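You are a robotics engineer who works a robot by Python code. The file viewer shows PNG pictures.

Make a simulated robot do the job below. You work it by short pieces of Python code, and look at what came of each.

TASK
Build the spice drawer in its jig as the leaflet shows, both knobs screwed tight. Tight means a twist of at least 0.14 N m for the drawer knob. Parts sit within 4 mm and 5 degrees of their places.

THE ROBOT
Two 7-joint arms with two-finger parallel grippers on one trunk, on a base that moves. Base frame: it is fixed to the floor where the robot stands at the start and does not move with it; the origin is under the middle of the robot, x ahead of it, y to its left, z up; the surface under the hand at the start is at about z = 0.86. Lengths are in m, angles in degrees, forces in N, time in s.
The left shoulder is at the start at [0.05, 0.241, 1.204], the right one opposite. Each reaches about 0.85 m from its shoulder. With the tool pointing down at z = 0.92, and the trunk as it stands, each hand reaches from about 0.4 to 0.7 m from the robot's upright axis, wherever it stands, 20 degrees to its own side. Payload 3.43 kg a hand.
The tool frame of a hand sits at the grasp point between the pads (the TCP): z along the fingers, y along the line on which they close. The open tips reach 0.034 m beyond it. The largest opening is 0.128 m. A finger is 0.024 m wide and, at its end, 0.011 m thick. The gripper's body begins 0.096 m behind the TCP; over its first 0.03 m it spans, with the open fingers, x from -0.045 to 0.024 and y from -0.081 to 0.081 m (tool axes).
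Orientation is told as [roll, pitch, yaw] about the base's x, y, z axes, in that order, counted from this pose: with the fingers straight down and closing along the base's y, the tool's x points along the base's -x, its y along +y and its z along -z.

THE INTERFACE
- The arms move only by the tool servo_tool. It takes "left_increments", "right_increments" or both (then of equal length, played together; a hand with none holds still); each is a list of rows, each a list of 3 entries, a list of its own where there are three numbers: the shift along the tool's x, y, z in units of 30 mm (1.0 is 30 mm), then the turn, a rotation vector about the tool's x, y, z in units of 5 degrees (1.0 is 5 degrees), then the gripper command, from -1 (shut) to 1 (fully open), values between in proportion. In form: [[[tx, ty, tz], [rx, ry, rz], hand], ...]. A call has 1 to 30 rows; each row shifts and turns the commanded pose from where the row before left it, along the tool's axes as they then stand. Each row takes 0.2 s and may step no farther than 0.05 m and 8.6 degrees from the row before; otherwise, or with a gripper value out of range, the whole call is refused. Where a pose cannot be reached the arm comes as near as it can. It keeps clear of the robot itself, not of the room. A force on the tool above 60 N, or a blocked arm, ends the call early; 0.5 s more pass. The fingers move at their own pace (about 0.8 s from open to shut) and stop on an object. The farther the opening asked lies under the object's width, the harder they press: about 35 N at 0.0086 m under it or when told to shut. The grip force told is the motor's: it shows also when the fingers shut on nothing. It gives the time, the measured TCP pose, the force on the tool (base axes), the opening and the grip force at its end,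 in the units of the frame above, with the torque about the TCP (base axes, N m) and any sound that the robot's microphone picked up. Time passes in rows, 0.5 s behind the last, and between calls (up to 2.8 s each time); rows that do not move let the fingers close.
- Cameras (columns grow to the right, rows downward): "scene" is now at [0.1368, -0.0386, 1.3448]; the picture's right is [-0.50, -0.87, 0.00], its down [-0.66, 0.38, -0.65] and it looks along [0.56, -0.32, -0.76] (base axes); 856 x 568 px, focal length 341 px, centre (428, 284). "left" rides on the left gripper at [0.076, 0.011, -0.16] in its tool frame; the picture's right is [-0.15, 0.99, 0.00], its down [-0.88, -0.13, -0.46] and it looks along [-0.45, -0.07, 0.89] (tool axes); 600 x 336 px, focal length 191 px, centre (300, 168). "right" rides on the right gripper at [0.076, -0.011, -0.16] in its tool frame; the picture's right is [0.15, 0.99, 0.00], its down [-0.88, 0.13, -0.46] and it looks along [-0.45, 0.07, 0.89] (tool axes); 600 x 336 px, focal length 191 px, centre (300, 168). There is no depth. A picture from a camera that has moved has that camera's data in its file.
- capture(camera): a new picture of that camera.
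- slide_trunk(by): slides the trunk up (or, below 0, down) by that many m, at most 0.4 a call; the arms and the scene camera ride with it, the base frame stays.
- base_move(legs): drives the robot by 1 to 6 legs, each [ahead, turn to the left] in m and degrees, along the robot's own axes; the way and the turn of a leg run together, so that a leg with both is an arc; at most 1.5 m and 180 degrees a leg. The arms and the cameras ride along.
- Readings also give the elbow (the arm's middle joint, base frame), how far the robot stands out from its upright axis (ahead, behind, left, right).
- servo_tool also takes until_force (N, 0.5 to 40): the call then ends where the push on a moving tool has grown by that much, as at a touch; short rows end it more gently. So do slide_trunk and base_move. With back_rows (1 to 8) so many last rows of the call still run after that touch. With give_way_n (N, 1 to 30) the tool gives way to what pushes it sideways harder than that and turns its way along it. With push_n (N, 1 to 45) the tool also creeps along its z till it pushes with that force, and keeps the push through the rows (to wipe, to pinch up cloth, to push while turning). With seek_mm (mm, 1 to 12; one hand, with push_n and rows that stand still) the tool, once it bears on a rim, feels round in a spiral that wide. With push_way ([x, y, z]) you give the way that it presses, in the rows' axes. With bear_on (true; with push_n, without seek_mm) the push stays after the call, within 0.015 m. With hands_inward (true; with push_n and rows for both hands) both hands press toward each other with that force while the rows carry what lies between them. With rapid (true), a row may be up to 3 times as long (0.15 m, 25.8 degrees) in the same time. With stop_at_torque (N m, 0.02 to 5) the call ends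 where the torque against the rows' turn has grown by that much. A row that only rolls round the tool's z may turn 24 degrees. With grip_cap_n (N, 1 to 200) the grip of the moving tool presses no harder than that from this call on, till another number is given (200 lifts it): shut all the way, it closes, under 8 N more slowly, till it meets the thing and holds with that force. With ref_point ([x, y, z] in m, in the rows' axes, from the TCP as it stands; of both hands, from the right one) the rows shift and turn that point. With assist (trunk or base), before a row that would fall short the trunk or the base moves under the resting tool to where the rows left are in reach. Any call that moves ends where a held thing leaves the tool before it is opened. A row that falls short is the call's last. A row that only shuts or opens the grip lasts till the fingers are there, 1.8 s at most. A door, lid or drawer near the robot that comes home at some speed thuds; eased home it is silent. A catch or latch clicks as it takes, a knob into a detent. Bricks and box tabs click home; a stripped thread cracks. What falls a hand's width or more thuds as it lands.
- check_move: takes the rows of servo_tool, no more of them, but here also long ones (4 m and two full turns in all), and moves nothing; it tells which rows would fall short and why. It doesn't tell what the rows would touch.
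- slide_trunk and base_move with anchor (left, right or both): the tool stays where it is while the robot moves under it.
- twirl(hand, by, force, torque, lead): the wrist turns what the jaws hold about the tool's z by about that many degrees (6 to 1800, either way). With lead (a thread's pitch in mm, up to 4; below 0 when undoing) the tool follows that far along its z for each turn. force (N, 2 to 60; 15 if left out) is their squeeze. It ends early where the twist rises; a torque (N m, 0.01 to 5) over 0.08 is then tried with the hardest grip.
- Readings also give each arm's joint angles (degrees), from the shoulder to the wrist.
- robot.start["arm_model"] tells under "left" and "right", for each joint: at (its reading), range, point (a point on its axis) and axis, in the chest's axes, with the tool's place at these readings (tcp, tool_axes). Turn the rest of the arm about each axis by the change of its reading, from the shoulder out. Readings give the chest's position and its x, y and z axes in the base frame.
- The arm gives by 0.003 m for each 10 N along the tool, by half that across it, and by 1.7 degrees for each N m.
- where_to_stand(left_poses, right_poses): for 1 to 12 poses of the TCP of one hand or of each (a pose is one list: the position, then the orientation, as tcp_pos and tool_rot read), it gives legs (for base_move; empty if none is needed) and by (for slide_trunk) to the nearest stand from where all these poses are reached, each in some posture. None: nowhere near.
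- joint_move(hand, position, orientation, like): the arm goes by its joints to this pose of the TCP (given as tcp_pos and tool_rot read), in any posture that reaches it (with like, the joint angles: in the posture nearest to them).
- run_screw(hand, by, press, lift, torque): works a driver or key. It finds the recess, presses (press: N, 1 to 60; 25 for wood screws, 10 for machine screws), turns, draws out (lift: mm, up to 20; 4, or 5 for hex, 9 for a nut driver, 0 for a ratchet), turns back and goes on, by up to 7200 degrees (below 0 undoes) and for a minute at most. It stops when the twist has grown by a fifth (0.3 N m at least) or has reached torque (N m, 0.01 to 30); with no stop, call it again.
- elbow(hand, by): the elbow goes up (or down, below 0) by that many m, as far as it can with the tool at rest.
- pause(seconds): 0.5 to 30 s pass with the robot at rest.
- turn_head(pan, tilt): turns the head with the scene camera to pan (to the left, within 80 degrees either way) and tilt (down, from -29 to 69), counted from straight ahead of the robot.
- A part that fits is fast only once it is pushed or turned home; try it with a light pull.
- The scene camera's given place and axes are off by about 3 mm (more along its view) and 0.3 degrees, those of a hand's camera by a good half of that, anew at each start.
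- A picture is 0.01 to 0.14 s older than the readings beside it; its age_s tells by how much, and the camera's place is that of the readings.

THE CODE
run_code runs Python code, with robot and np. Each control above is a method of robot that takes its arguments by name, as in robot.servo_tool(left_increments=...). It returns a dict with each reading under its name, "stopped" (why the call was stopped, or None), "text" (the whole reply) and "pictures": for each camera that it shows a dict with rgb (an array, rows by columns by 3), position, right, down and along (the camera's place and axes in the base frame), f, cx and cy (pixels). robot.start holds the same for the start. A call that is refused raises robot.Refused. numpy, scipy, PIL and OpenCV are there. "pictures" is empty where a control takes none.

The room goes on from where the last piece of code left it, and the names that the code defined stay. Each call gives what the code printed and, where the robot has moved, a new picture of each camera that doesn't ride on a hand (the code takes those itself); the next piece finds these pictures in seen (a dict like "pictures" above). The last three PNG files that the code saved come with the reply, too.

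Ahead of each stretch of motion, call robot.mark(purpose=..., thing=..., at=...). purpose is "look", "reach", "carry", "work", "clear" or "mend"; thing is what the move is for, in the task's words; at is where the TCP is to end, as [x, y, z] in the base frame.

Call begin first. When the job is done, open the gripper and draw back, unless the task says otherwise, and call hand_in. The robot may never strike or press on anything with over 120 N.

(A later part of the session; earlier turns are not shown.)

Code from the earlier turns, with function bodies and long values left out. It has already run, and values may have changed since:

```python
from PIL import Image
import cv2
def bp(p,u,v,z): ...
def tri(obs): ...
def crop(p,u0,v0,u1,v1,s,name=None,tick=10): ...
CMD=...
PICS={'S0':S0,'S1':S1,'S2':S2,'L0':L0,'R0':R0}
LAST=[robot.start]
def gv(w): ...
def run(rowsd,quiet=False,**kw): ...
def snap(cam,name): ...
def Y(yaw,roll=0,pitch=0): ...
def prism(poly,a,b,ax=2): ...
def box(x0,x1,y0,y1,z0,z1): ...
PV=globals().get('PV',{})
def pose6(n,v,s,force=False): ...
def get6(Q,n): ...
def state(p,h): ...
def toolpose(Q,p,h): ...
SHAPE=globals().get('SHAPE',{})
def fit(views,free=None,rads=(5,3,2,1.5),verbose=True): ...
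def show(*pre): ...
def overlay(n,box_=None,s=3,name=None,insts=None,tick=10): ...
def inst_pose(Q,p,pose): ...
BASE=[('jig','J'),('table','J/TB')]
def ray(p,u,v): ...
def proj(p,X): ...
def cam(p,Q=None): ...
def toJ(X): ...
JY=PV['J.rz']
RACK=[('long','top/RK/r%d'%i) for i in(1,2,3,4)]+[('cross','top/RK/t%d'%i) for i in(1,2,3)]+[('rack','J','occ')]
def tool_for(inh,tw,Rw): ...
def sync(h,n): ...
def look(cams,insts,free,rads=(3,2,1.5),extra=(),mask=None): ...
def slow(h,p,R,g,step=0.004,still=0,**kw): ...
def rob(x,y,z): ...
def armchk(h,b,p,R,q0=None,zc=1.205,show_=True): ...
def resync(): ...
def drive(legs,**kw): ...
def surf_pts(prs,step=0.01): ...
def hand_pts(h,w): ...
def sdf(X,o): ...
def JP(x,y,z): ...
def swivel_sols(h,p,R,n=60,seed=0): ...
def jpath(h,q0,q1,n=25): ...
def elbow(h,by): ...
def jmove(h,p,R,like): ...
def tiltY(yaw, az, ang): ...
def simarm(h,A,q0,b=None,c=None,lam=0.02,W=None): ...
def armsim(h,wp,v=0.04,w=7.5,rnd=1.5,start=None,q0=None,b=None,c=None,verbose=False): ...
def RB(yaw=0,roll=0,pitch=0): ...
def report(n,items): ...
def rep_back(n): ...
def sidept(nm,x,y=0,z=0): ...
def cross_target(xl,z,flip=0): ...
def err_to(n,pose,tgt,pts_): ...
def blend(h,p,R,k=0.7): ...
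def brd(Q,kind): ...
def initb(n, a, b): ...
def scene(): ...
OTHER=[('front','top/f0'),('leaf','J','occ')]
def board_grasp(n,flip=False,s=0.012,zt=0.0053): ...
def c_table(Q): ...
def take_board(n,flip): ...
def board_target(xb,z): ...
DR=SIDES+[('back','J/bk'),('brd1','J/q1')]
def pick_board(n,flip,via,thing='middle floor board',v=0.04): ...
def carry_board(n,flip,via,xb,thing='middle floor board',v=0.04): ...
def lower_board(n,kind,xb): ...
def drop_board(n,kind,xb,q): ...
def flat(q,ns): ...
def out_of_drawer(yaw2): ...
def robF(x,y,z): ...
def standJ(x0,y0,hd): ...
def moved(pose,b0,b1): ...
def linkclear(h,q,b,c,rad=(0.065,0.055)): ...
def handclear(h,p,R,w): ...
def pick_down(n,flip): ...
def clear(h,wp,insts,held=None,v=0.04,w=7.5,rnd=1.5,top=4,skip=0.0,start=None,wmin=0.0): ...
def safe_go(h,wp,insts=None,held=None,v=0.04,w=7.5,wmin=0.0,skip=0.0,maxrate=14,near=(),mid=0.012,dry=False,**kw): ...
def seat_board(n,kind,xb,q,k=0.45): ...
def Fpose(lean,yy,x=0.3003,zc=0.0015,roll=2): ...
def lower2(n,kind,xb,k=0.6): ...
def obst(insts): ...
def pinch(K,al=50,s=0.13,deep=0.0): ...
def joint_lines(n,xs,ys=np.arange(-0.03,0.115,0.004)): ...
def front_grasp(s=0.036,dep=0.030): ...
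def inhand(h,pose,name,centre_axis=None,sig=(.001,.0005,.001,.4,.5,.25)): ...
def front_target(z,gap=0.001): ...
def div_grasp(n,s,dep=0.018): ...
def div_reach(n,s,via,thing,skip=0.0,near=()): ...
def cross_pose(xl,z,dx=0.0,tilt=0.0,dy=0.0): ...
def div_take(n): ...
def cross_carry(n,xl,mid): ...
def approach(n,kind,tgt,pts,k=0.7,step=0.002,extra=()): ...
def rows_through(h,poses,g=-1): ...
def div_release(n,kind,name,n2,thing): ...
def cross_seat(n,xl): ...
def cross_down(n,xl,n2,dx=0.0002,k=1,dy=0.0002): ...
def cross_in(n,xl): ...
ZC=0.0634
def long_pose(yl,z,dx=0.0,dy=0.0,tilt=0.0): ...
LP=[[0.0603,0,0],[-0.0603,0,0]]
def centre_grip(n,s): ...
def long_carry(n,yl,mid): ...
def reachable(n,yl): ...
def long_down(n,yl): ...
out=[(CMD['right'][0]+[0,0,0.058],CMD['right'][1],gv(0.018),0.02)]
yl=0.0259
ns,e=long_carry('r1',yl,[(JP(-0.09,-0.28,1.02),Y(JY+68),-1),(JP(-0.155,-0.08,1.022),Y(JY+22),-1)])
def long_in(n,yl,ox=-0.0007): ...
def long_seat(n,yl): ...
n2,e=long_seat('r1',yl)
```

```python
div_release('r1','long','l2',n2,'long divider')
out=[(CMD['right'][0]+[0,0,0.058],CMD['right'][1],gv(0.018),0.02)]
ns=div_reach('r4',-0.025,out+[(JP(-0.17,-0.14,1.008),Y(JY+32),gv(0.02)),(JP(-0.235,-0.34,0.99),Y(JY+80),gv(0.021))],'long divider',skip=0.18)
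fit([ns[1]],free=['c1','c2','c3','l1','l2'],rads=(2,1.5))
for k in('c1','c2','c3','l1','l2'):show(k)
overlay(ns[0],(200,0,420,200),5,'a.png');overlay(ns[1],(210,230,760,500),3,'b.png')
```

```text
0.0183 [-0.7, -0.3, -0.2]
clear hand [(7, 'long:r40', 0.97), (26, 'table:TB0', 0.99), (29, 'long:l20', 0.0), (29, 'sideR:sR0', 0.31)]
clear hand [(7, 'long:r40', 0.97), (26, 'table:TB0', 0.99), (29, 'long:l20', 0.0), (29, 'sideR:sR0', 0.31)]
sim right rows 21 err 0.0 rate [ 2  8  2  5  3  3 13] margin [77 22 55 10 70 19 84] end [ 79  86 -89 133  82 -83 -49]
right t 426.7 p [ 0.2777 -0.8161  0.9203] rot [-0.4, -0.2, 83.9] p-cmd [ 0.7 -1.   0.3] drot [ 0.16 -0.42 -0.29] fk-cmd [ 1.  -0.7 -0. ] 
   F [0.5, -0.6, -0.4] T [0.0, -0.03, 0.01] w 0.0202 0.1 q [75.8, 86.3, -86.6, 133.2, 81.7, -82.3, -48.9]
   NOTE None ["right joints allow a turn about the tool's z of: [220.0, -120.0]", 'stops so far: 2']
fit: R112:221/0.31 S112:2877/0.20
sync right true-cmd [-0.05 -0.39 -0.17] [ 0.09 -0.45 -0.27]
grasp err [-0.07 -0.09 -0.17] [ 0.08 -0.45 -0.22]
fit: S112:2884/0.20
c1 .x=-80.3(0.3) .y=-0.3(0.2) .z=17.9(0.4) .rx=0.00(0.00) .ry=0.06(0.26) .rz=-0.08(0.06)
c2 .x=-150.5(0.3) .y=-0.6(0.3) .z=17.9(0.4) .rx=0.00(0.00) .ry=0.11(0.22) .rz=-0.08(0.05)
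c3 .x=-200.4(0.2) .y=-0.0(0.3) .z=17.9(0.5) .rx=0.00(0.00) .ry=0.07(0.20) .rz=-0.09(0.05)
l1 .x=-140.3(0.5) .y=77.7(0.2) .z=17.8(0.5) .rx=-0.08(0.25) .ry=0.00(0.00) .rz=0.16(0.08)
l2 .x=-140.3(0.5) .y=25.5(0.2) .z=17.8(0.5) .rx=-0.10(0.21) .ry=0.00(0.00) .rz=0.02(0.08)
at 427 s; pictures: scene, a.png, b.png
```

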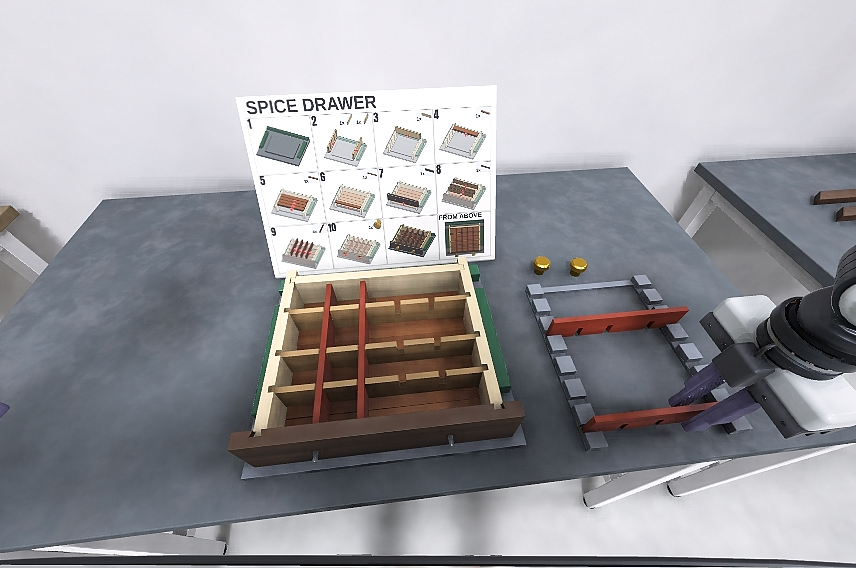

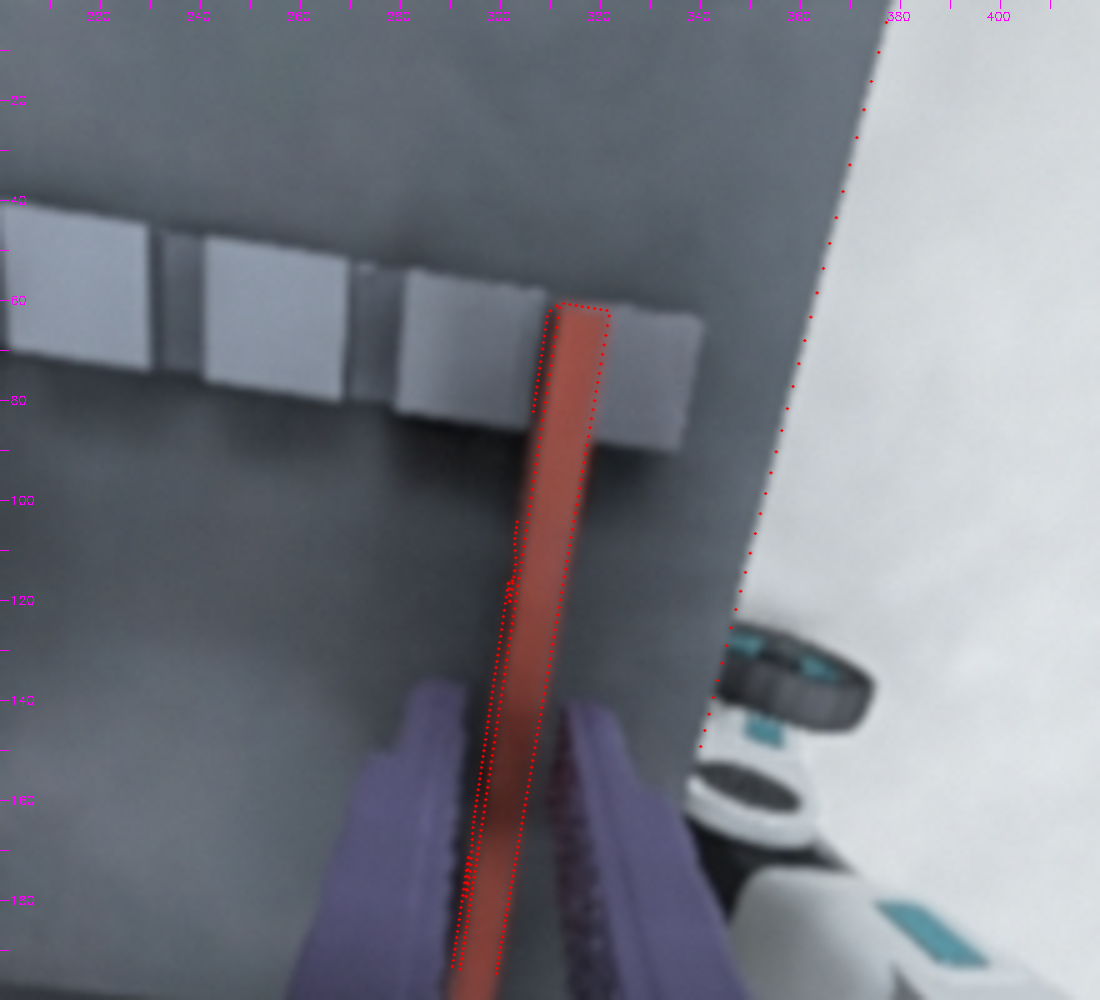

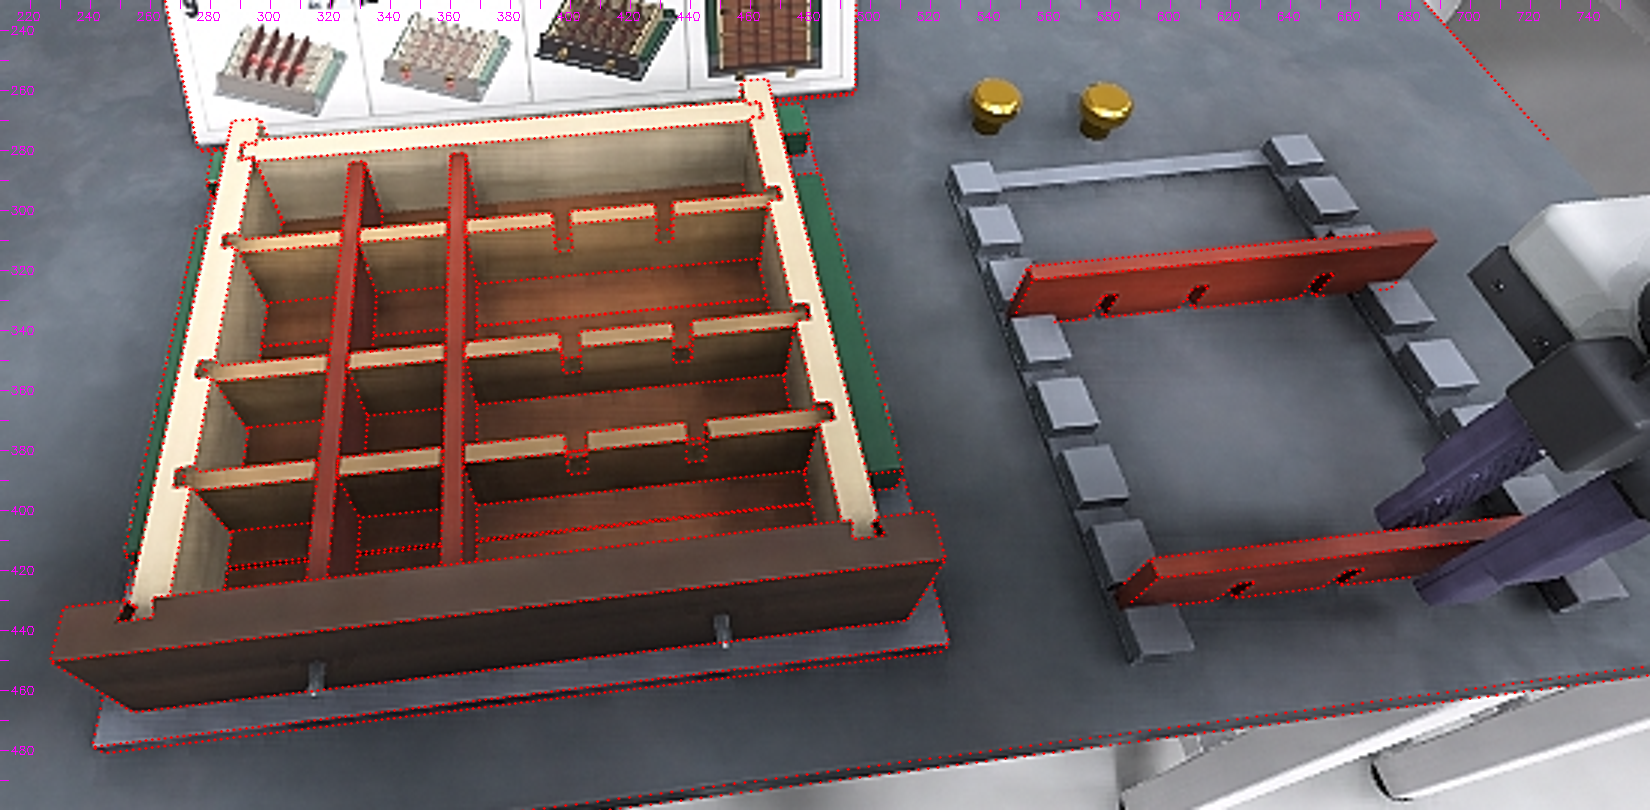

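```python
import inspect
robot.mark(purpose='reach',thing='long divider',at=CMD['right'][0].tolist())
centre_grip('r4',-0.025);div_take('r4');yl=-0.0259;show('r4h')
mid=[(JP(-0.22,-0.29,1.02),Y(JY+112),-1),(JP(-0.14,-0.11,1.022),Y(JY+158),-1)]
try:
    ns,e=long_carry('r4',yl,mid);print(e)
except RuntimeError as ex: print(ex)
```

```text
width 0.0073 34.7 [-0.2, 0.5, 0.9]
in hand [ 24.97   0.44 -53.23] [  -0.29   -0.13 -179.78]
r4h .x=25.0(0.0) .y=0.0(0.0) .z=-53.2(0.0) .rx=0.00(0.00) .ry=0.00(0.00) .rz=-180.00(0.00)
clear hand [(40, 'cross:c20', 0.99), (41, 'cross:c10', 0.99), (45, 'sideR:sR0', 0.52), (50, 'long:l20', 0.99)]
clear part [(4, 'front:fr0', 0.99), (11, 'back:bk0', 0.99), (17, 'cross:c10', 0.99), (17, 'cross:c20', 0.99)]
sim right rows 20 err 0.0 rate [4 8 3 5 5 5 8] margin [80 32 60  9 68 15 68] end [  88    9  -81   91   89  -94 -104]
right t 431.8 p [ 0.469  -0.4665  1.0046] rot [-4.5, -0.2, 174.3] p-cmd [ 0.   0.5 -2.3] drot [0.02 0.2  0.19] fk-cmd [ 0.1  1.1 -1.8] 
   F [-0.5, 0.2, -0.6] T [0.02, -0.02, 0.03] w 0.0072 35.0 q [89.5, 8.9, -82.7, 90.6, 90.8, -93.0, -105.0]
   NOTE None ["right joints allow a turn about the tool's z of: [280.0, -60.0]", 'stops so far: 2']
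fit: R113:971/0.40 S113:2506/0.20
r4h .x=25.5(0.3) .y=0.1(0.2) .z=-53.1(0.8) .rx=0.16(0.26) .ry=-0.02(0.33) .rz=-180.00(0.10)
sync right true-cmd [ 0.13  1.57 -2.4 ] [0.04 0.2  0.32]
err mm [[-0.76, 1.69, -2.35], [-0.76, 1.03, -1.97]] rot [0.18 0.18 0.31]
[[-0.7612  1.6888 -2.3541]
 [-0.7595  1.0263 -1.9707]]
at 432 s; pictures: scene
```

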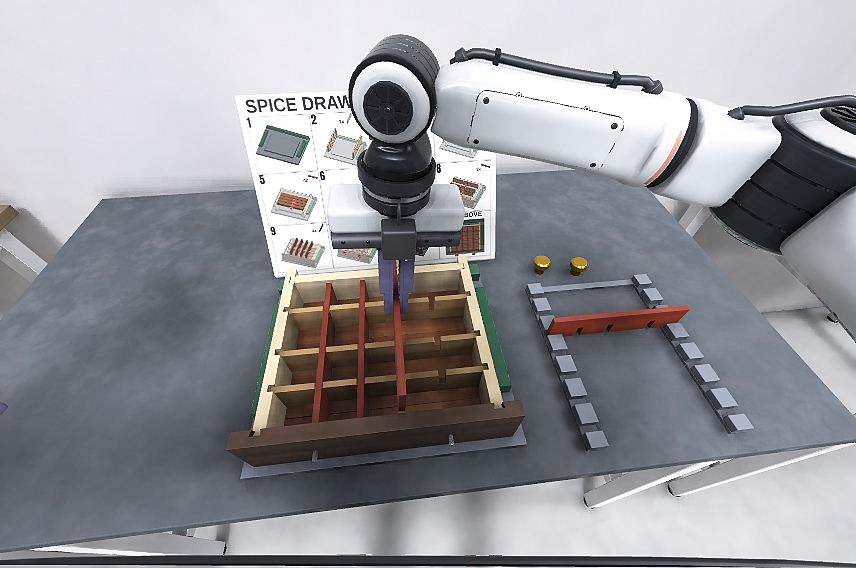

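```python
n2,e=long_seat('r4',yl);print(e)
```

```text
every row is in reach
right t 436.4 p [ 0.4684 -0.4659  0.9699] rot [0.3, 0.2, 173.9] p-cmd [-1.  -2.   0.1] drot [-0.16 -0.2  -0.21] fk-cmd [-0.8  0.4  1.4] 
   F [-0.5, -0.1, 0.2] T [-0.02, 0.01, -0.02] w 0.0072 35.3 q [87.7, 5.6, -86.6, 88.5, 87.3, -93.3, -103.5]
   NOTE None ["right joints allow a turn about the tool's z of: [280.0, -60.0]", 'stops so far: 2']
fit: R114:1230/0.50 S114:2328/0.20
r4h .x=25.4(0.8) .y=0.1(0.2) .z=-52.8(0.9) .rx=0.13(0.27) .ry=0.13(0.58) .rz=-180.02(0.12)
[array([-80.69,  -0.1 ]), array([-150.83,    0.01]), array([-200.51,   -0.57])]
sync right true-cmd [-1.08  0.33  0.73] [-0.13 -0.22 -0.19]
err mm [[-0.98, -0.32, 0.99], [-0.98, 0.49, 0.83]] rot [-0.14 -0.07 -0.39]
right t 440.0 p [ 0.4693 -0.4652  0.9439] rot [0.2, -0.3, 174.5] p-cmd [-0.1 -1.4  2.5] drot [-0.03  0.44  0.19] fk-cmd [ 1.3 -0.5  2.1] 
   F [-3.2, 0.2, 4.5] T [0.0, 0.0, -0.03] w 0.0072 35.0 q [85.0, 5.5, -88.3, 87.5, 85.1, -91.2, -104.8]
   NOTE None ["right joints allow a turn about the tool's z of: [280.0, -60.0]", 'stops so far: 2']
fit: R115:1248/0.49 S115:2291/0.20
r4h .x=25.5(1.0) .y=0.1(0.2) .z=-52.8(1.0) .rx=0.18(0.27) .ry=-0.12(0.96) .rz=-180.03(0.12)
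[array([-80.72,  -0.23]), array([-150.86,   -0.48]), array([-200.47,   -0.24])]
sync right true-cmd [ 0.13 -0.04  2.05] [-0.02  0.34  0.09]
err mm [[-0.25, 0.23, -0.23], [-0.25, -0.17, -0.06]] rot [-0.01  0.08  0.19]
[[-0.2542  0.2347 -0.2317]
 [-0.2533 -0.1658 -0.0562]]
at 440 s; pictures: scene
```

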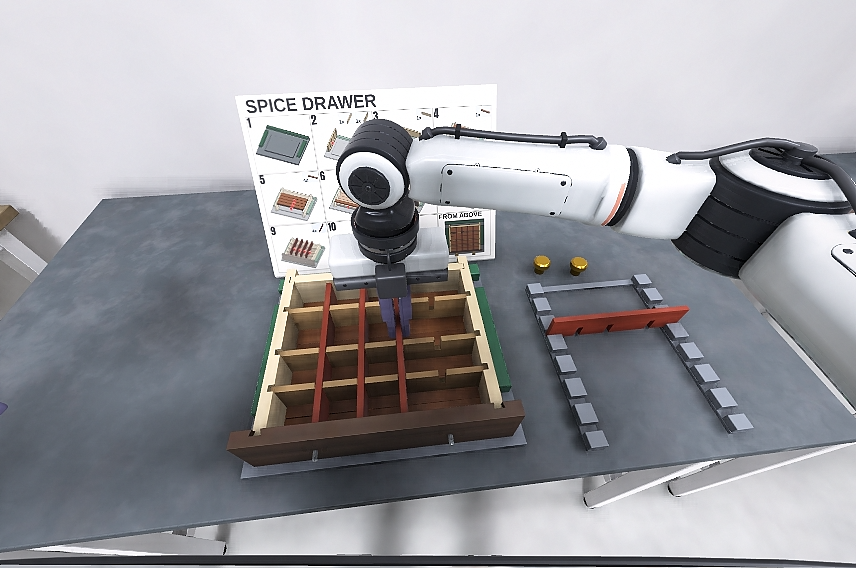

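```python
div_release('r4','long','l3',n2,'long divider')
out=[(CMD['right'][0]+[0,0,0.058],CMD['right'][1],gv(0.018),0.02)]
via=[(JP(-0.14,-0.13,1.025),Y(JY+158),gv(0.021)),(JP(-0.15,-0.29,1.025),Y(JY+112),gv(0.021))]
try:
    ns=div_reach('r2',-0.025,out+via,'long divider',skip=0.18)
except RuntimeError as ex: print(ex)
```

```text
0.0182 [-0.5, 0.2, -0.4]
clear hand [(7, 'long:r20', 0.97), (26, 'table:TB0', 0.99), (29, 'long:l30', 0.0), (33, 'cross:c20', 0.0)]
clear hand [(7, 'long:r20', 0.97), (26, 'table:TB0', 0.99), (29, 'long:l30', 0.0), (33, 'cross:c20', 0.0)]
sim right rows 21 err 0.0 rate [2 6 2 6 2 2 7] margin [79 28 59 31 69 15 67] end [ 80  61 -85 102  84 -87 -56]
right t 445.7 p [ 0.4245 -0.8308  0.9189] rot [0.0, -0.1, 84.0] p-cmd [ 0.2 -0.7 -1.1] drot [ 0.1  -0.01 -0.19] fk-cmd [ 0.6 -1.9 -1.8] 
   F [0.2, -1.2, -0.8] T [0.03, 0.01, 0.03] w 0.0215 0.0 q [79.1, 61.4, -84.6, 101.7, 84.2, -87.0, -56.1]
   NOTE None ["right joints allow a turn about the tool's z of: [230.0, -110.0]", 'stops so far: 2']
fit: R116:104/0.25 S116:2807/0.21
sync right true-cmd [ 0.38 -0.92 -0.86] [ 0.04  0.04 -0.23]
grasp err [ 0.5  -0.68 -0.86] [ 0.04  0.04 -0.18]
at 446 s; pictures: scene
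```

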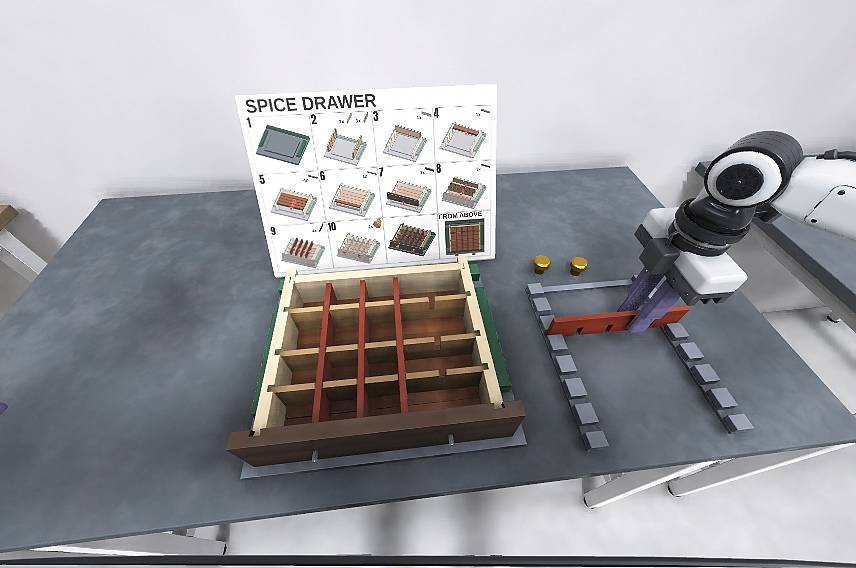

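```python
crop('R116',0,0,600,336,2,'a.png')
centre_grip('r2',-0.025);div_take('r2');yl=-0.0779;show('r2h')
mid=[(JP(-0.135,-0.29,1.022),Y(JY+112),-1),(JP(-0.122,-0.15,1.022),Y(JY+158),-1)]
try:
    ns,e=long_carry('r2',yl,mid);print(e)
except RuntimeError as ex: print(ex)
```

```text
Traceback (most recent call last):
  File "code158", line 1, in <module>
    crop('R116',0,0,600,336,2,'a.png')
    ~~~~^^^^^^^^^^^^^^^^^^^^^^^^^^^^^^
  File "code2", line 34, in crop
    im=np.array(Image.fromarray(p['rgb']).crop((u0,v0,u1,v1)).resize(((u1-u0)*s,(v1-v0)*s),Image.BICUBIC))
                                ~^^^^^^^
TypeError: string indices must be integers, not 'str'
at 446 s; pictures: none, as the robot has not moved
```

```python
crop(PICS['R116'],0,0,600,336,2,'a.png')
centre_grip('r2',-0.025);div_take('r2');yl=-0.0779;show('r2h')
mid=[(JP(-0.135,-0.29,1.022),Y(JY+112),-1),(JP(-0.122,-0.15,1.022),Y(JY+158),-1)]
try:
    ns,e=long_carry('r2',yl,mid);print(e)
except RuntimeError as ex: print(ex)
```

```text
width 0.0074 35.0 [-0.4, 0.1, -0.5]
in hand [ 25.64   0.53 -52.51] [   0.47   -0.04 -179.82]
r2h .x=25.6(0.0) .y=0.0(0.0) .z=-52.5(0.0) .rx=0.00(0.00) .ry=0.00(0.00) .rz=-180.00(0.00)
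clear hand [(39, 'cross:c10', 0.99), (40, 'cross:c20', 0.99), (44, 'sideR:sR0', 0.73), (50, 'long:l30', 0.99)]
clear part [(4, 'front:fr0', 0.99), (11, 'back:bk0', 0.99), (17, 'cross:c10', 0.99), (17, 'cross:c20', 0.99)]
sim right rows 20 err 0.0 rate [3 4 1 2 2 4 6] margin [80 40 62 35 71 15 65] end [  88   18  -81   97   91  -95 -107]
right t 450.8 p [ 0.4627 -0.519   1.0047] rot [-4.5, 0.2, 174.2] p-cmd [-1.3 -0.3 -1.4] drot [-0.02 -0.2   0.02] fk-cmd [-2.  -0.7 -1.2] 
   F [-0.1, 1.0, -1.2] T [-0.01, 0.01, -0.02] w 0.0073 34.3 q [87.6, 18.0, -80.2, 97.6, 90.1, -94.8, -107.2]
   NOTE None ["right joints allow a turn about the tool's z of: [280.0, -60.0]", 'stops so far: 2']
fit: R117:1036/0.49 S117:2448/0.20
r2h .x=25.1(0.4) .y=0.1(0.2) .z=-51.8(0.8) .rx=0.20(0.21) .ry=0.15(0.31) .rz=-180.06(0.09)
sync right true-cmd [-1.97  1.62 -0.46] [ 0.15 -0.24  0.13]
err mm [[-1.34, 1.43, 0.25], [-1.34, 1.27, 0.1]] rot [ 0.38 -0.07  0.08]
[[-1.336   1.4295  0.2502]
 [-1.3358  1.267   0.1012]]
at 451 s; pictures: scene, a.png
```

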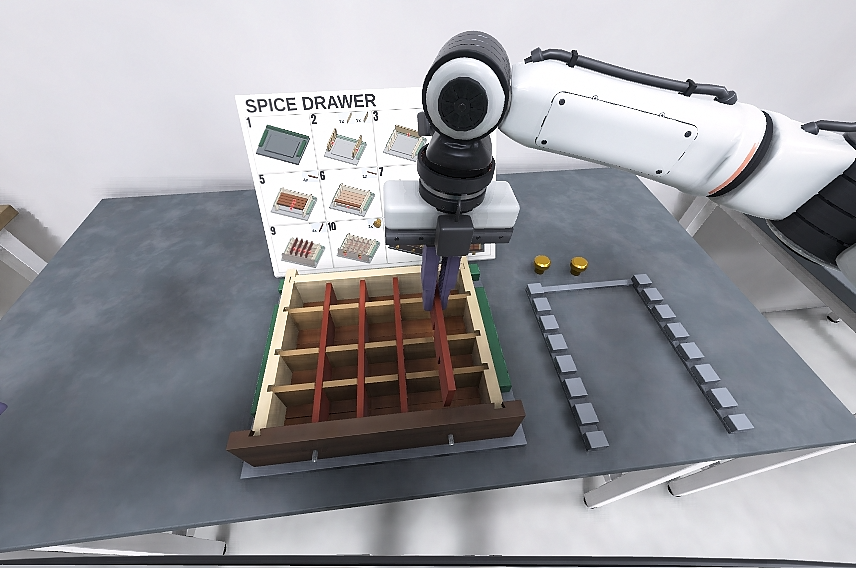

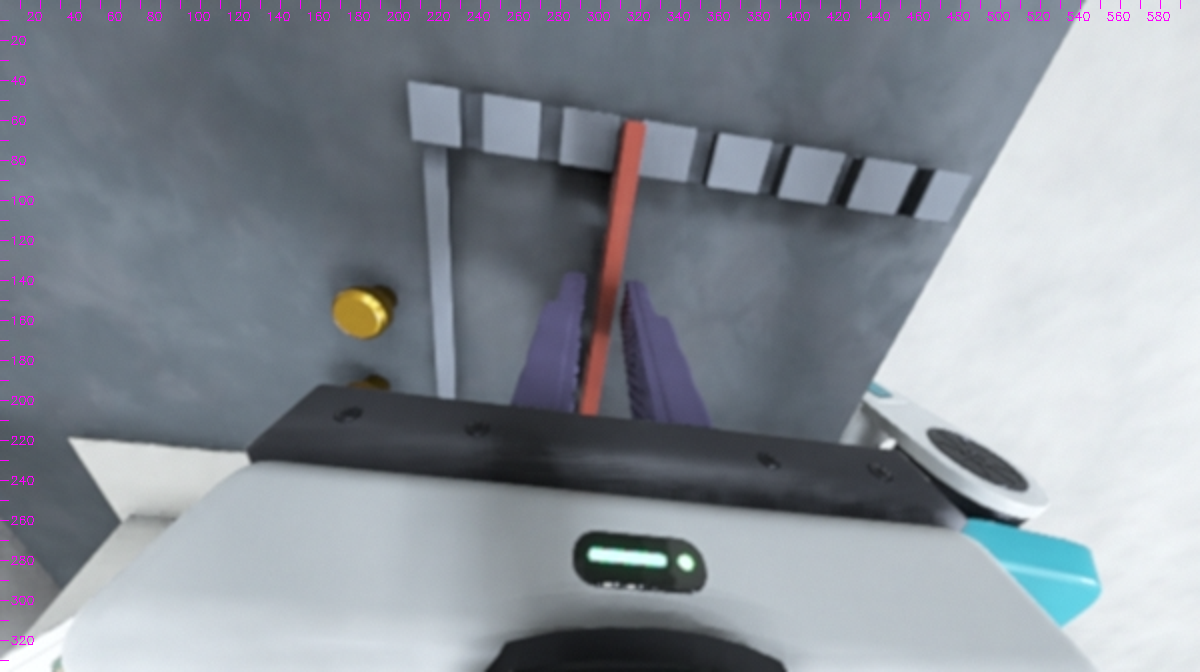

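```python
n2,e=long_seat('r2',yl);print(e)
```

```text
every row is in reach
right t 455.5 p [ 0.4641 -0.5181  0.9695] rot [0.4, 0.1, 174.2] p-cmd [ 0.9 -2.6  1. ] drot [-0.19  0.07 -0.05] fk-cmd [ 1.  -2.5  0.4] 
   F [-0.3, 0.2, -0.1] T [0.0, -0.03, 0.03] w 0.0073 34.2 q [87.0, 14.8, -85.6, 95.2, 87.3, -94.2, -106.4]
   NOTE None ["right joints allow a turn about the tool's z of: [280.0, -60.0]", 'stops so far: 2']
fit: R118:1246/0.52 S118:2258/0.20
r2h .x=24.8(0.5) .y=0.1(0.2) .z=-51.9(0.9) .rx=0.19(0.22) .ry=-0.11(0.51) .rz=-180.07(0.09)
[array([-80.63,  -0.07]), array([-150.69,   -0.12]), array([-200.48,   -0.17])]
sync right true-cmd [ 0.22 -0.67  0.55] [-0.1   0.07  0.09]
err mm [[-0.03, -0.94, 0.71], [-0.03, -1.07, 0.28]] rot [-0.11 -0.2   0.06]
right t 459.1 p [ 0.4636 -0.5166  0.9437] rot [0.4, 0.0, 174.2] p-cmd [-0.2 -1.3  3.4] drot [-0.22 -0.09 -0.07] fk-cmd [ 0.7 -2.2  2.8] 
   F [-0.8, -2.4, 5.0] T [-0.08, 0.1, 0.0] w 0.0073 35.7 q [84.5, 14.6, -87.3, 94.7, 84.7, -92.2, -106.8]
   NOTE None ["right joints allow a turn about the tool's z of: [280.0, -60.0]", 'stops so far: 2']
fit: R119:1274/0.51 S119:2230/0.20
r2h .x=25.1(1.0) .y=0.1(0.2) .z=-51.7(1.0) .rx=0.22(0.29) .ry=0.07(0.91) .rz=-180.07(0.12)
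[array([-80.8,  -0.4]), array([-150.78,   -0.18]), array([-200.41,   -0.47])]
sync right true-cmd [-0.18 -0.39  2.76] [-0.14 -0.1   0.05]
err mm [[-0.2, -0.22, 0.5], [-0.2, -0.36, 0.64]] rot [-0.1   0.06  0.07]
[[-0.204  -0.2232  0.5036]
 [-0.2038 -0.3646  0.6366]]
at 459 s; pictures: scene
```

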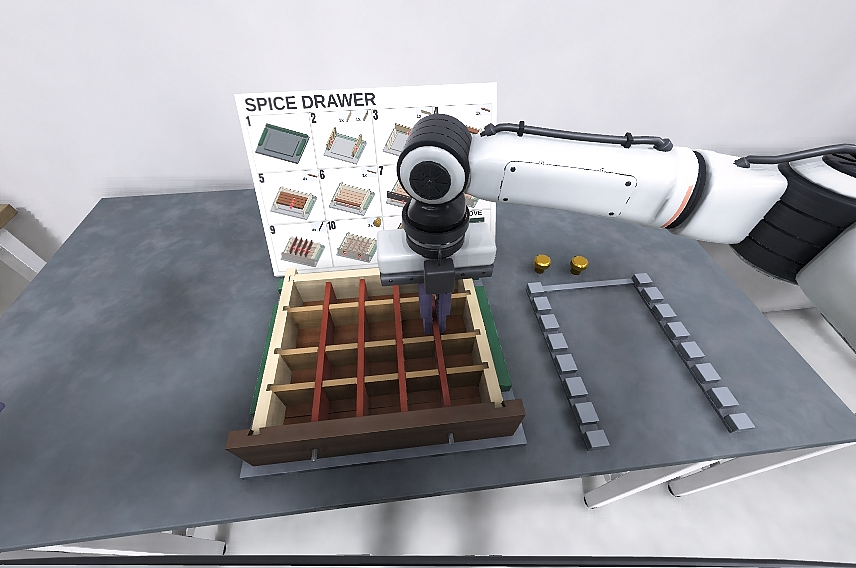

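```python
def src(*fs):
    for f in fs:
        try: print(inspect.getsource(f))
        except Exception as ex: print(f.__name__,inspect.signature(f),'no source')
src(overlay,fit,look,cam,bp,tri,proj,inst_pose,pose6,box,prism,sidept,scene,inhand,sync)
print(SHAPE.keys()); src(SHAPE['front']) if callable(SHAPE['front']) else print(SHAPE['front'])
print(BASE,DR,RACK,OTHER)
print(list(PICS.keys())[-60:])
```

```text
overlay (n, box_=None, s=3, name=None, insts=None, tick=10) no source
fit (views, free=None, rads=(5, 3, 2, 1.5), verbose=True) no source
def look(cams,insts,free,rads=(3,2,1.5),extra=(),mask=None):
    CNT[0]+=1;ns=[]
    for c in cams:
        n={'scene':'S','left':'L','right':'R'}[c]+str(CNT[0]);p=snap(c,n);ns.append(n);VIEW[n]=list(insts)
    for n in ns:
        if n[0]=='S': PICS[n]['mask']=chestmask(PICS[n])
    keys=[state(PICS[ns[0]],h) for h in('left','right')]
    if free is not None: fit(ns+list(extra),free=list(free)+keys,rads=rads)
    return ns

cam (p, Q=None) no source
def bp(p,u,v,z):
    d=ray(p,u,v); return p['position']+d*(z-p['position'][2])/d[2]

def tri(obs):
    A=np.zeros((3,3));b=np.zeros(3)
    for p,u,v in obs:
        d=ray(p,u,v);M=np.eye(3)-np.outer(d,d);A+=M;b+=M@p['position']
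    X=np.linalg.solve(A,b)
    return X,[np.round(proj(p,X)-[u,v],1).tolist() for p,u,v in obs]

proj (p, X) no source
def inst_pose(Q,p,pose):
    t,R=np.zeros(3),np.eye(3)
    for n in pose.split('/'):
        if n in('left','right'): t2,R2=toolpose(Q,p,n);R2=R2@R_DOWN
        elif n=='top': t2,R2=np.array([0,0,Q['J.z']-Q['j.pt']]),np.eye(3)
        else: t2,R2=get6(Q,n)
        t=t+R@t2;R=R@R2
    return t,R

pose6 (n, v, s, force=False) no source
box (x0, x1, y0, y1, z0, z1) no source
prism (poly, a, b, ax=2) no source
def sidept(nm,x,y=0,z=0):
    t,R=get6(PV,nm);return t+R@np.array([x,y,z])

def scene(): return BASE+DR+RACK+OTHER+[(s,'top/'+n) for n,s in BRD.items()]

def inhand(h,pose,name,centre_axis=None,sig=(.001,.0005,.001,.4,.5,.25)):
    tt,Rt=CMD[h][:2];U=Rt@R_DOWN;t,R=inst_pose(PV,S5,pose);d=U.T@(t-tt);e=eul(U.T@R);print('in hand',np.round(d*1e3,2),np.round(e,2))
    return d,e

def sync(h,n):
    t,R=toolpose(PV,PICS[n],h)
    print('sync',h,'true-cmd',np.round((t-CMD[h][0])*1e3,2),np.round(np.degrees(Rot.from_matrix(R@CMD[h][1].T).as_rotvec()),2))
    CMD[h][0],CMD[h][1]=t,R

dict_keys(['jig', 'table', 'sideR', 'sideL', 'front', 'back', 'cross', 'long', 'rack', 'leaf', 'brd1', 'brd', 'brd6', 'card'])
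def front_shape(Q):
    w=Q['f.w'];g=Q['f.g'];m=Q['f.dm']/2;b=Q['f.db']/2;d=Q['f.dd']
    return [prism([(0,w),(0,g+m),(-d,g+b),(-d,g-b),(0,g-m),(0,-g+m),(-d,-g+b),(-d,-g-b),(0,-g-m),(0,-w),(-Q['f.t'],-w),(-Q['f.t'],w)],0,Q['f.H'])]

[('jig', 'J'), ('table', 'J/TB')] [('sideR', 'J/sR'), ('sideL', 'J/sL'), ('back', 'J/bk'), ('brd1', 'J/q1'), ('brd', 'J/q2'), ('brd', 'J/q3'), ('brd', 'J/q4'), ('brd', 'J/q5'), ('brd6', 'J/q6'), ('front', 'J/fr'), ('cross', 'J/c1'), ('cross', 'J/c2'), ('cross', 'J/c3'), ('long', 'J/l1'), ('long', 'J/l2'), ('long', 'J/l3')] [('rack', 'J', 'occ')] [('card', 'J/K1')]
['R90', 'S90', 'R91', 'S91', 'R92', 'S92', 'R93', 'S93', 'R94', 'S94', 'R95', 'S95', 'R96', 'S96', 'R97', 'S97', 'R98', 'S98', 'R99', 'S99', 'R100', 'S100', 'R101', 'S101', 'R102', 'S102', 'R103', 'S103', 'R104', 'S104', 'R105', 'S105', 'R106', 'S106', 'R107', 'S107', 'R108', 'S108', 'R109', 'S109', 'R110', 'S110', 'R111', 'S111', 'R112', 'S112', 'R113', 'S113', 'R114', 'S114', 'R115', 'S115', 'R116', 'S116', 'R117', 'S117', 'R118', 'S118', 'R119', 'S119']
at 459 s; pictures: none, as the robot has not moved
```

```python
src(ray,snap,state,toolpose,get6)
show('f.');show('fr.');show('J.')
def closest(X,n=12,pref=None):
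    o=[]
    for k,p in PICS.items():
        try:
            c=cam(p)
            d=(X-c['position'])@c['along']
            if d<0.05: continue
            u,v=proj(c,X);H,W=p['rgb'].shape[:2]
            if 10<u<W-10 and 10<v<(H-10 if k[0]=='S' else 190): o.append((round(c['f']/d/1000,2),k,int(u),int(v),np.round(toJ(c['position']),3).tolist()))
        except Exception as ex: pass
    return sorted(o)[::-1][:n]
for X in [JP(0.02,-0.29,0.88),JP(0.02,-0.36,0.88),JP(-0.275,0.08,0.911),JP(-0.275,-0.08,0.911)]:
    print(np.round(X,3))
    for o in closest(X): print('  ',o)
```

```text
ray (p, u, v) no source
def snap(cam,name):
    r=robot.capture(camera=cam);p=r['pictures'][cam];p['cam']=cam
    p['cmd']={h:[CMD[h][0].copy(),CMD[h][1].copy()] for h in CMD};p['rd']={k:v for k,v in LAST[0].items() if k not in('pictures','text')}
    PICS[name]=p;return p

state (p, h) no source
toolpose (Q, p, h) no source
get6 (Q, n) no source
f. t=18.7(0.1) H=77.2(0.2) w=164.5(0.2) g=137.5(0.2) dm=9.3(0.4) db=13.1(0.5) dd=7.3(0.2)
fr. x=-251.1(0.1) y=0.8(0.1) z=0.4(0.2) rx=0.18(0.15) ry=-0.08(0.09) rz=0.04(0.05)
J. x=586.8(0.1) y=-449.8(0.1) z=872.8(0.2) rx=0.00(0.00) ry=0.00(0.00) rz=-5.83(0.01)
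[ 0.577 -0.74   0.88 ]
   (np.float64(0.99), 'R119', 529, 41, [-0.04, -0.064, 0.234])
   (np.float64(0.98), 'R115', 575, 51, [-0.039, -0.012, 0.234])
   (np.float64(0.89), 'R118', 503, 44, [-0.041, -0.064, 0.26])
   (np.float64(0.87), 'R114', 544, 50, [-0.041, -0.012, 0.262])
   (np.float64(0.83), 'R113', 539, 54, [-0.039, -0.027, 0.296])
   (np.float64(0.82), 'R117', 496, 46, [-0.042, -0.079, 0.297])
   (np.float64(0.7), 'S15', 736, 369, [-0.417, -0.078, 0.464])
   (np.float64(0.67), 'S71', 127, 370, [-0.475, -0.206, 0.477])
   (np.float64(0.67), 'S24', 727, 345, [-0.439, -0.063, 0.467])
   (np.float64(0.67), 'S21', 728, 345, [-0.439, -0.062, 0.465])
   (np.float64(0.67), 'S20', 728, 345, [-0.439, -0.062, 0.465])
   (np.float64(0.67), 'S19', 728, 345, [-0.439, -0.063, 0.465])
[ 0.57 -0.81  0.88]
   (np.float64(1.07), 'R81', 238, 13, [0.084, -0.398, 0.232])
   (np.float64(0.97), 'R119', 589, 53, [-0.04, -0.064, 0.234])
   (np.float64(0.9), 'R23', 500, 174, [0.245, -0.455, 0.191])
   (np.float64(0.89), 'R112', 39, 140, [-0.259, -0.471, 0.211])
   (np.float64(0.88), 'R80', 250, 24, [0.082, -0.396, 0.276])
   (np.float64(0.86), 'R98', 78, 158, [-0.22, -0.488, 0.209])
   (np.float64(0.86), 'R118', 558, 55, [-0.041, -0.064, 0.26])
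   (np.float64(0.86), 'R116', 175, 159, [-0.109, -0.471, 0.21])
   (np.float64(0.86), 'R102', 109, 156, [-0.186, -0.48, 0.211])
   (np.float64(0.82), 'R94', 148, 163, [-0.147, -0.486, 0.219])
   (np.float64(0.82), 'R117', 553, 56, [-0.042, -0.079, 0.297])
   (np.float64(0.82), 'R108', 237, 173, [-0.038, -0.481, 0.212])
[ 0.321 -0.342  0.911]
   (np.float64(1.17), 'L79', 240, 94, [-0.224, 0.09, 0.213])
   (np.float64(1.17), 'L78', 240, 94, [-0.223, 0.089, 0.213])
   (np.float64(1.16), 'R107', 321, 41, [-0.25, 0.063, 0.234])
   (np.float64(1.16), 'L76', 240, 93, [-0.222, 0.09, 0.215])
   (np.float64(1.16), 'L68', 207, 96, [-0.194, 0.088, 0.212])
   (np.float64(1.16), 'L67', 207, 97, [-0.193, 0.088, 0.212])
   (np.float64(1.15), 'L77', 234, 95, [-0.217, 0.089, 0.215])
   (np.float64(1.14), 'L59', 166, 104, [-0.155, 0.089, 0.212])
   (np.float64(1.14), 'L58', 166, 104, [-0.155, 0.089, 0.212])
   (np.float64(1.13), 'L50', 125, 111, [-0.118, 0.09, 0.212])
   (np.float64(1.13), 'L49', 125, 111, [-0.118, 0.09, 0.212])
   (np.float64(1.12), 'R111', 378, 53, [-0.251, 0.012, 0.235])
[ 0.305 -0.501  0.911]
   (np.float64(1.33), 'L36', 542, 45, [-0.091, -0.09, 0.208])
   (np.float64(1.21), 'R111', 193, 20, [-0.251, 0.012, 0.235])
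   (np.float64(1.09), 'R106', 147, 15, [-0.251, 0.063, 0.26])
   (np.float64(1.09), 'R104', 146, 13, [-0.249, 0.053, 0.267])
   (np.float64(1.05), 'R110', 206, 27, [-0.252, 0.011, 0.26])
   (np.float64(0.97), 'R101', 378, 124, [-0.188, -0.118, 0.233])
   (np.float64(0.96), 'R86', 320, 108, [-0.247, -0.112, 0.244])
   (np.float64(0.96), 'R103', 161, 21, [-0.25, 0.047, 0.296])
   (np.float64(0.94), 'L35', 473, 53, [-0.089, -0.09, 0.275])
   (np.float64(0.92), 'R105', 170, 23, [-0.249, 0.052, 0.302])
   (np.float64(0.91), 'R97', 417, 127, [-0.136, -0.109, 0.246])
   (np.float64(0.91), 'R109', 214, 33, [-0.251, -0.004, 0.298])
at 459 s; pictures: none, as the robot has not moved
```

```python
def around(n,X,r=25,s=8):
    u,v=proj(cam(PICS[n]),X);u,v=int(u),int(v)
    im=crop(PICS[n],u-r,v-r,u+r,v+r,s,None,tick=5).copy();cv2.putText(im,n,(150,im.shape[0]-8),0,0.6,(0,255,0),2);return im
def sheet(ims,cols,name):
    while len(ims)%cols: ims.append(np.zeros_like(ims[0]))
    Image.fromarray(np.vstack([np.hstack(ims[i:i+cols]) for i in range(0,len(ims),cols)])).save(name)
kA=JP(0.02,-0.29,0.875);kB=JP(0.02,-0.36,0.875)
sheet([around(n,kA) for n in['R119','R116','S119','S15','S71','S24']]+[around(n,kB) for n in['R119','R112','S119','S15','S71','R23']],4,'a.png')
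sL_=JP(-0.275,0.08,0.911);sR_=JP(-0.275,-0.08,0.911)
sheet([around(n,sL_,20,10) for n in['S119','R107','R111','R106','S116','R104']]+[around(n,sR_,20,10) for n in['S119','R101','R86','R97','R111','R110']],4,'b.png')
```

```text
at 459 s; pictures: a.png, b.png
```

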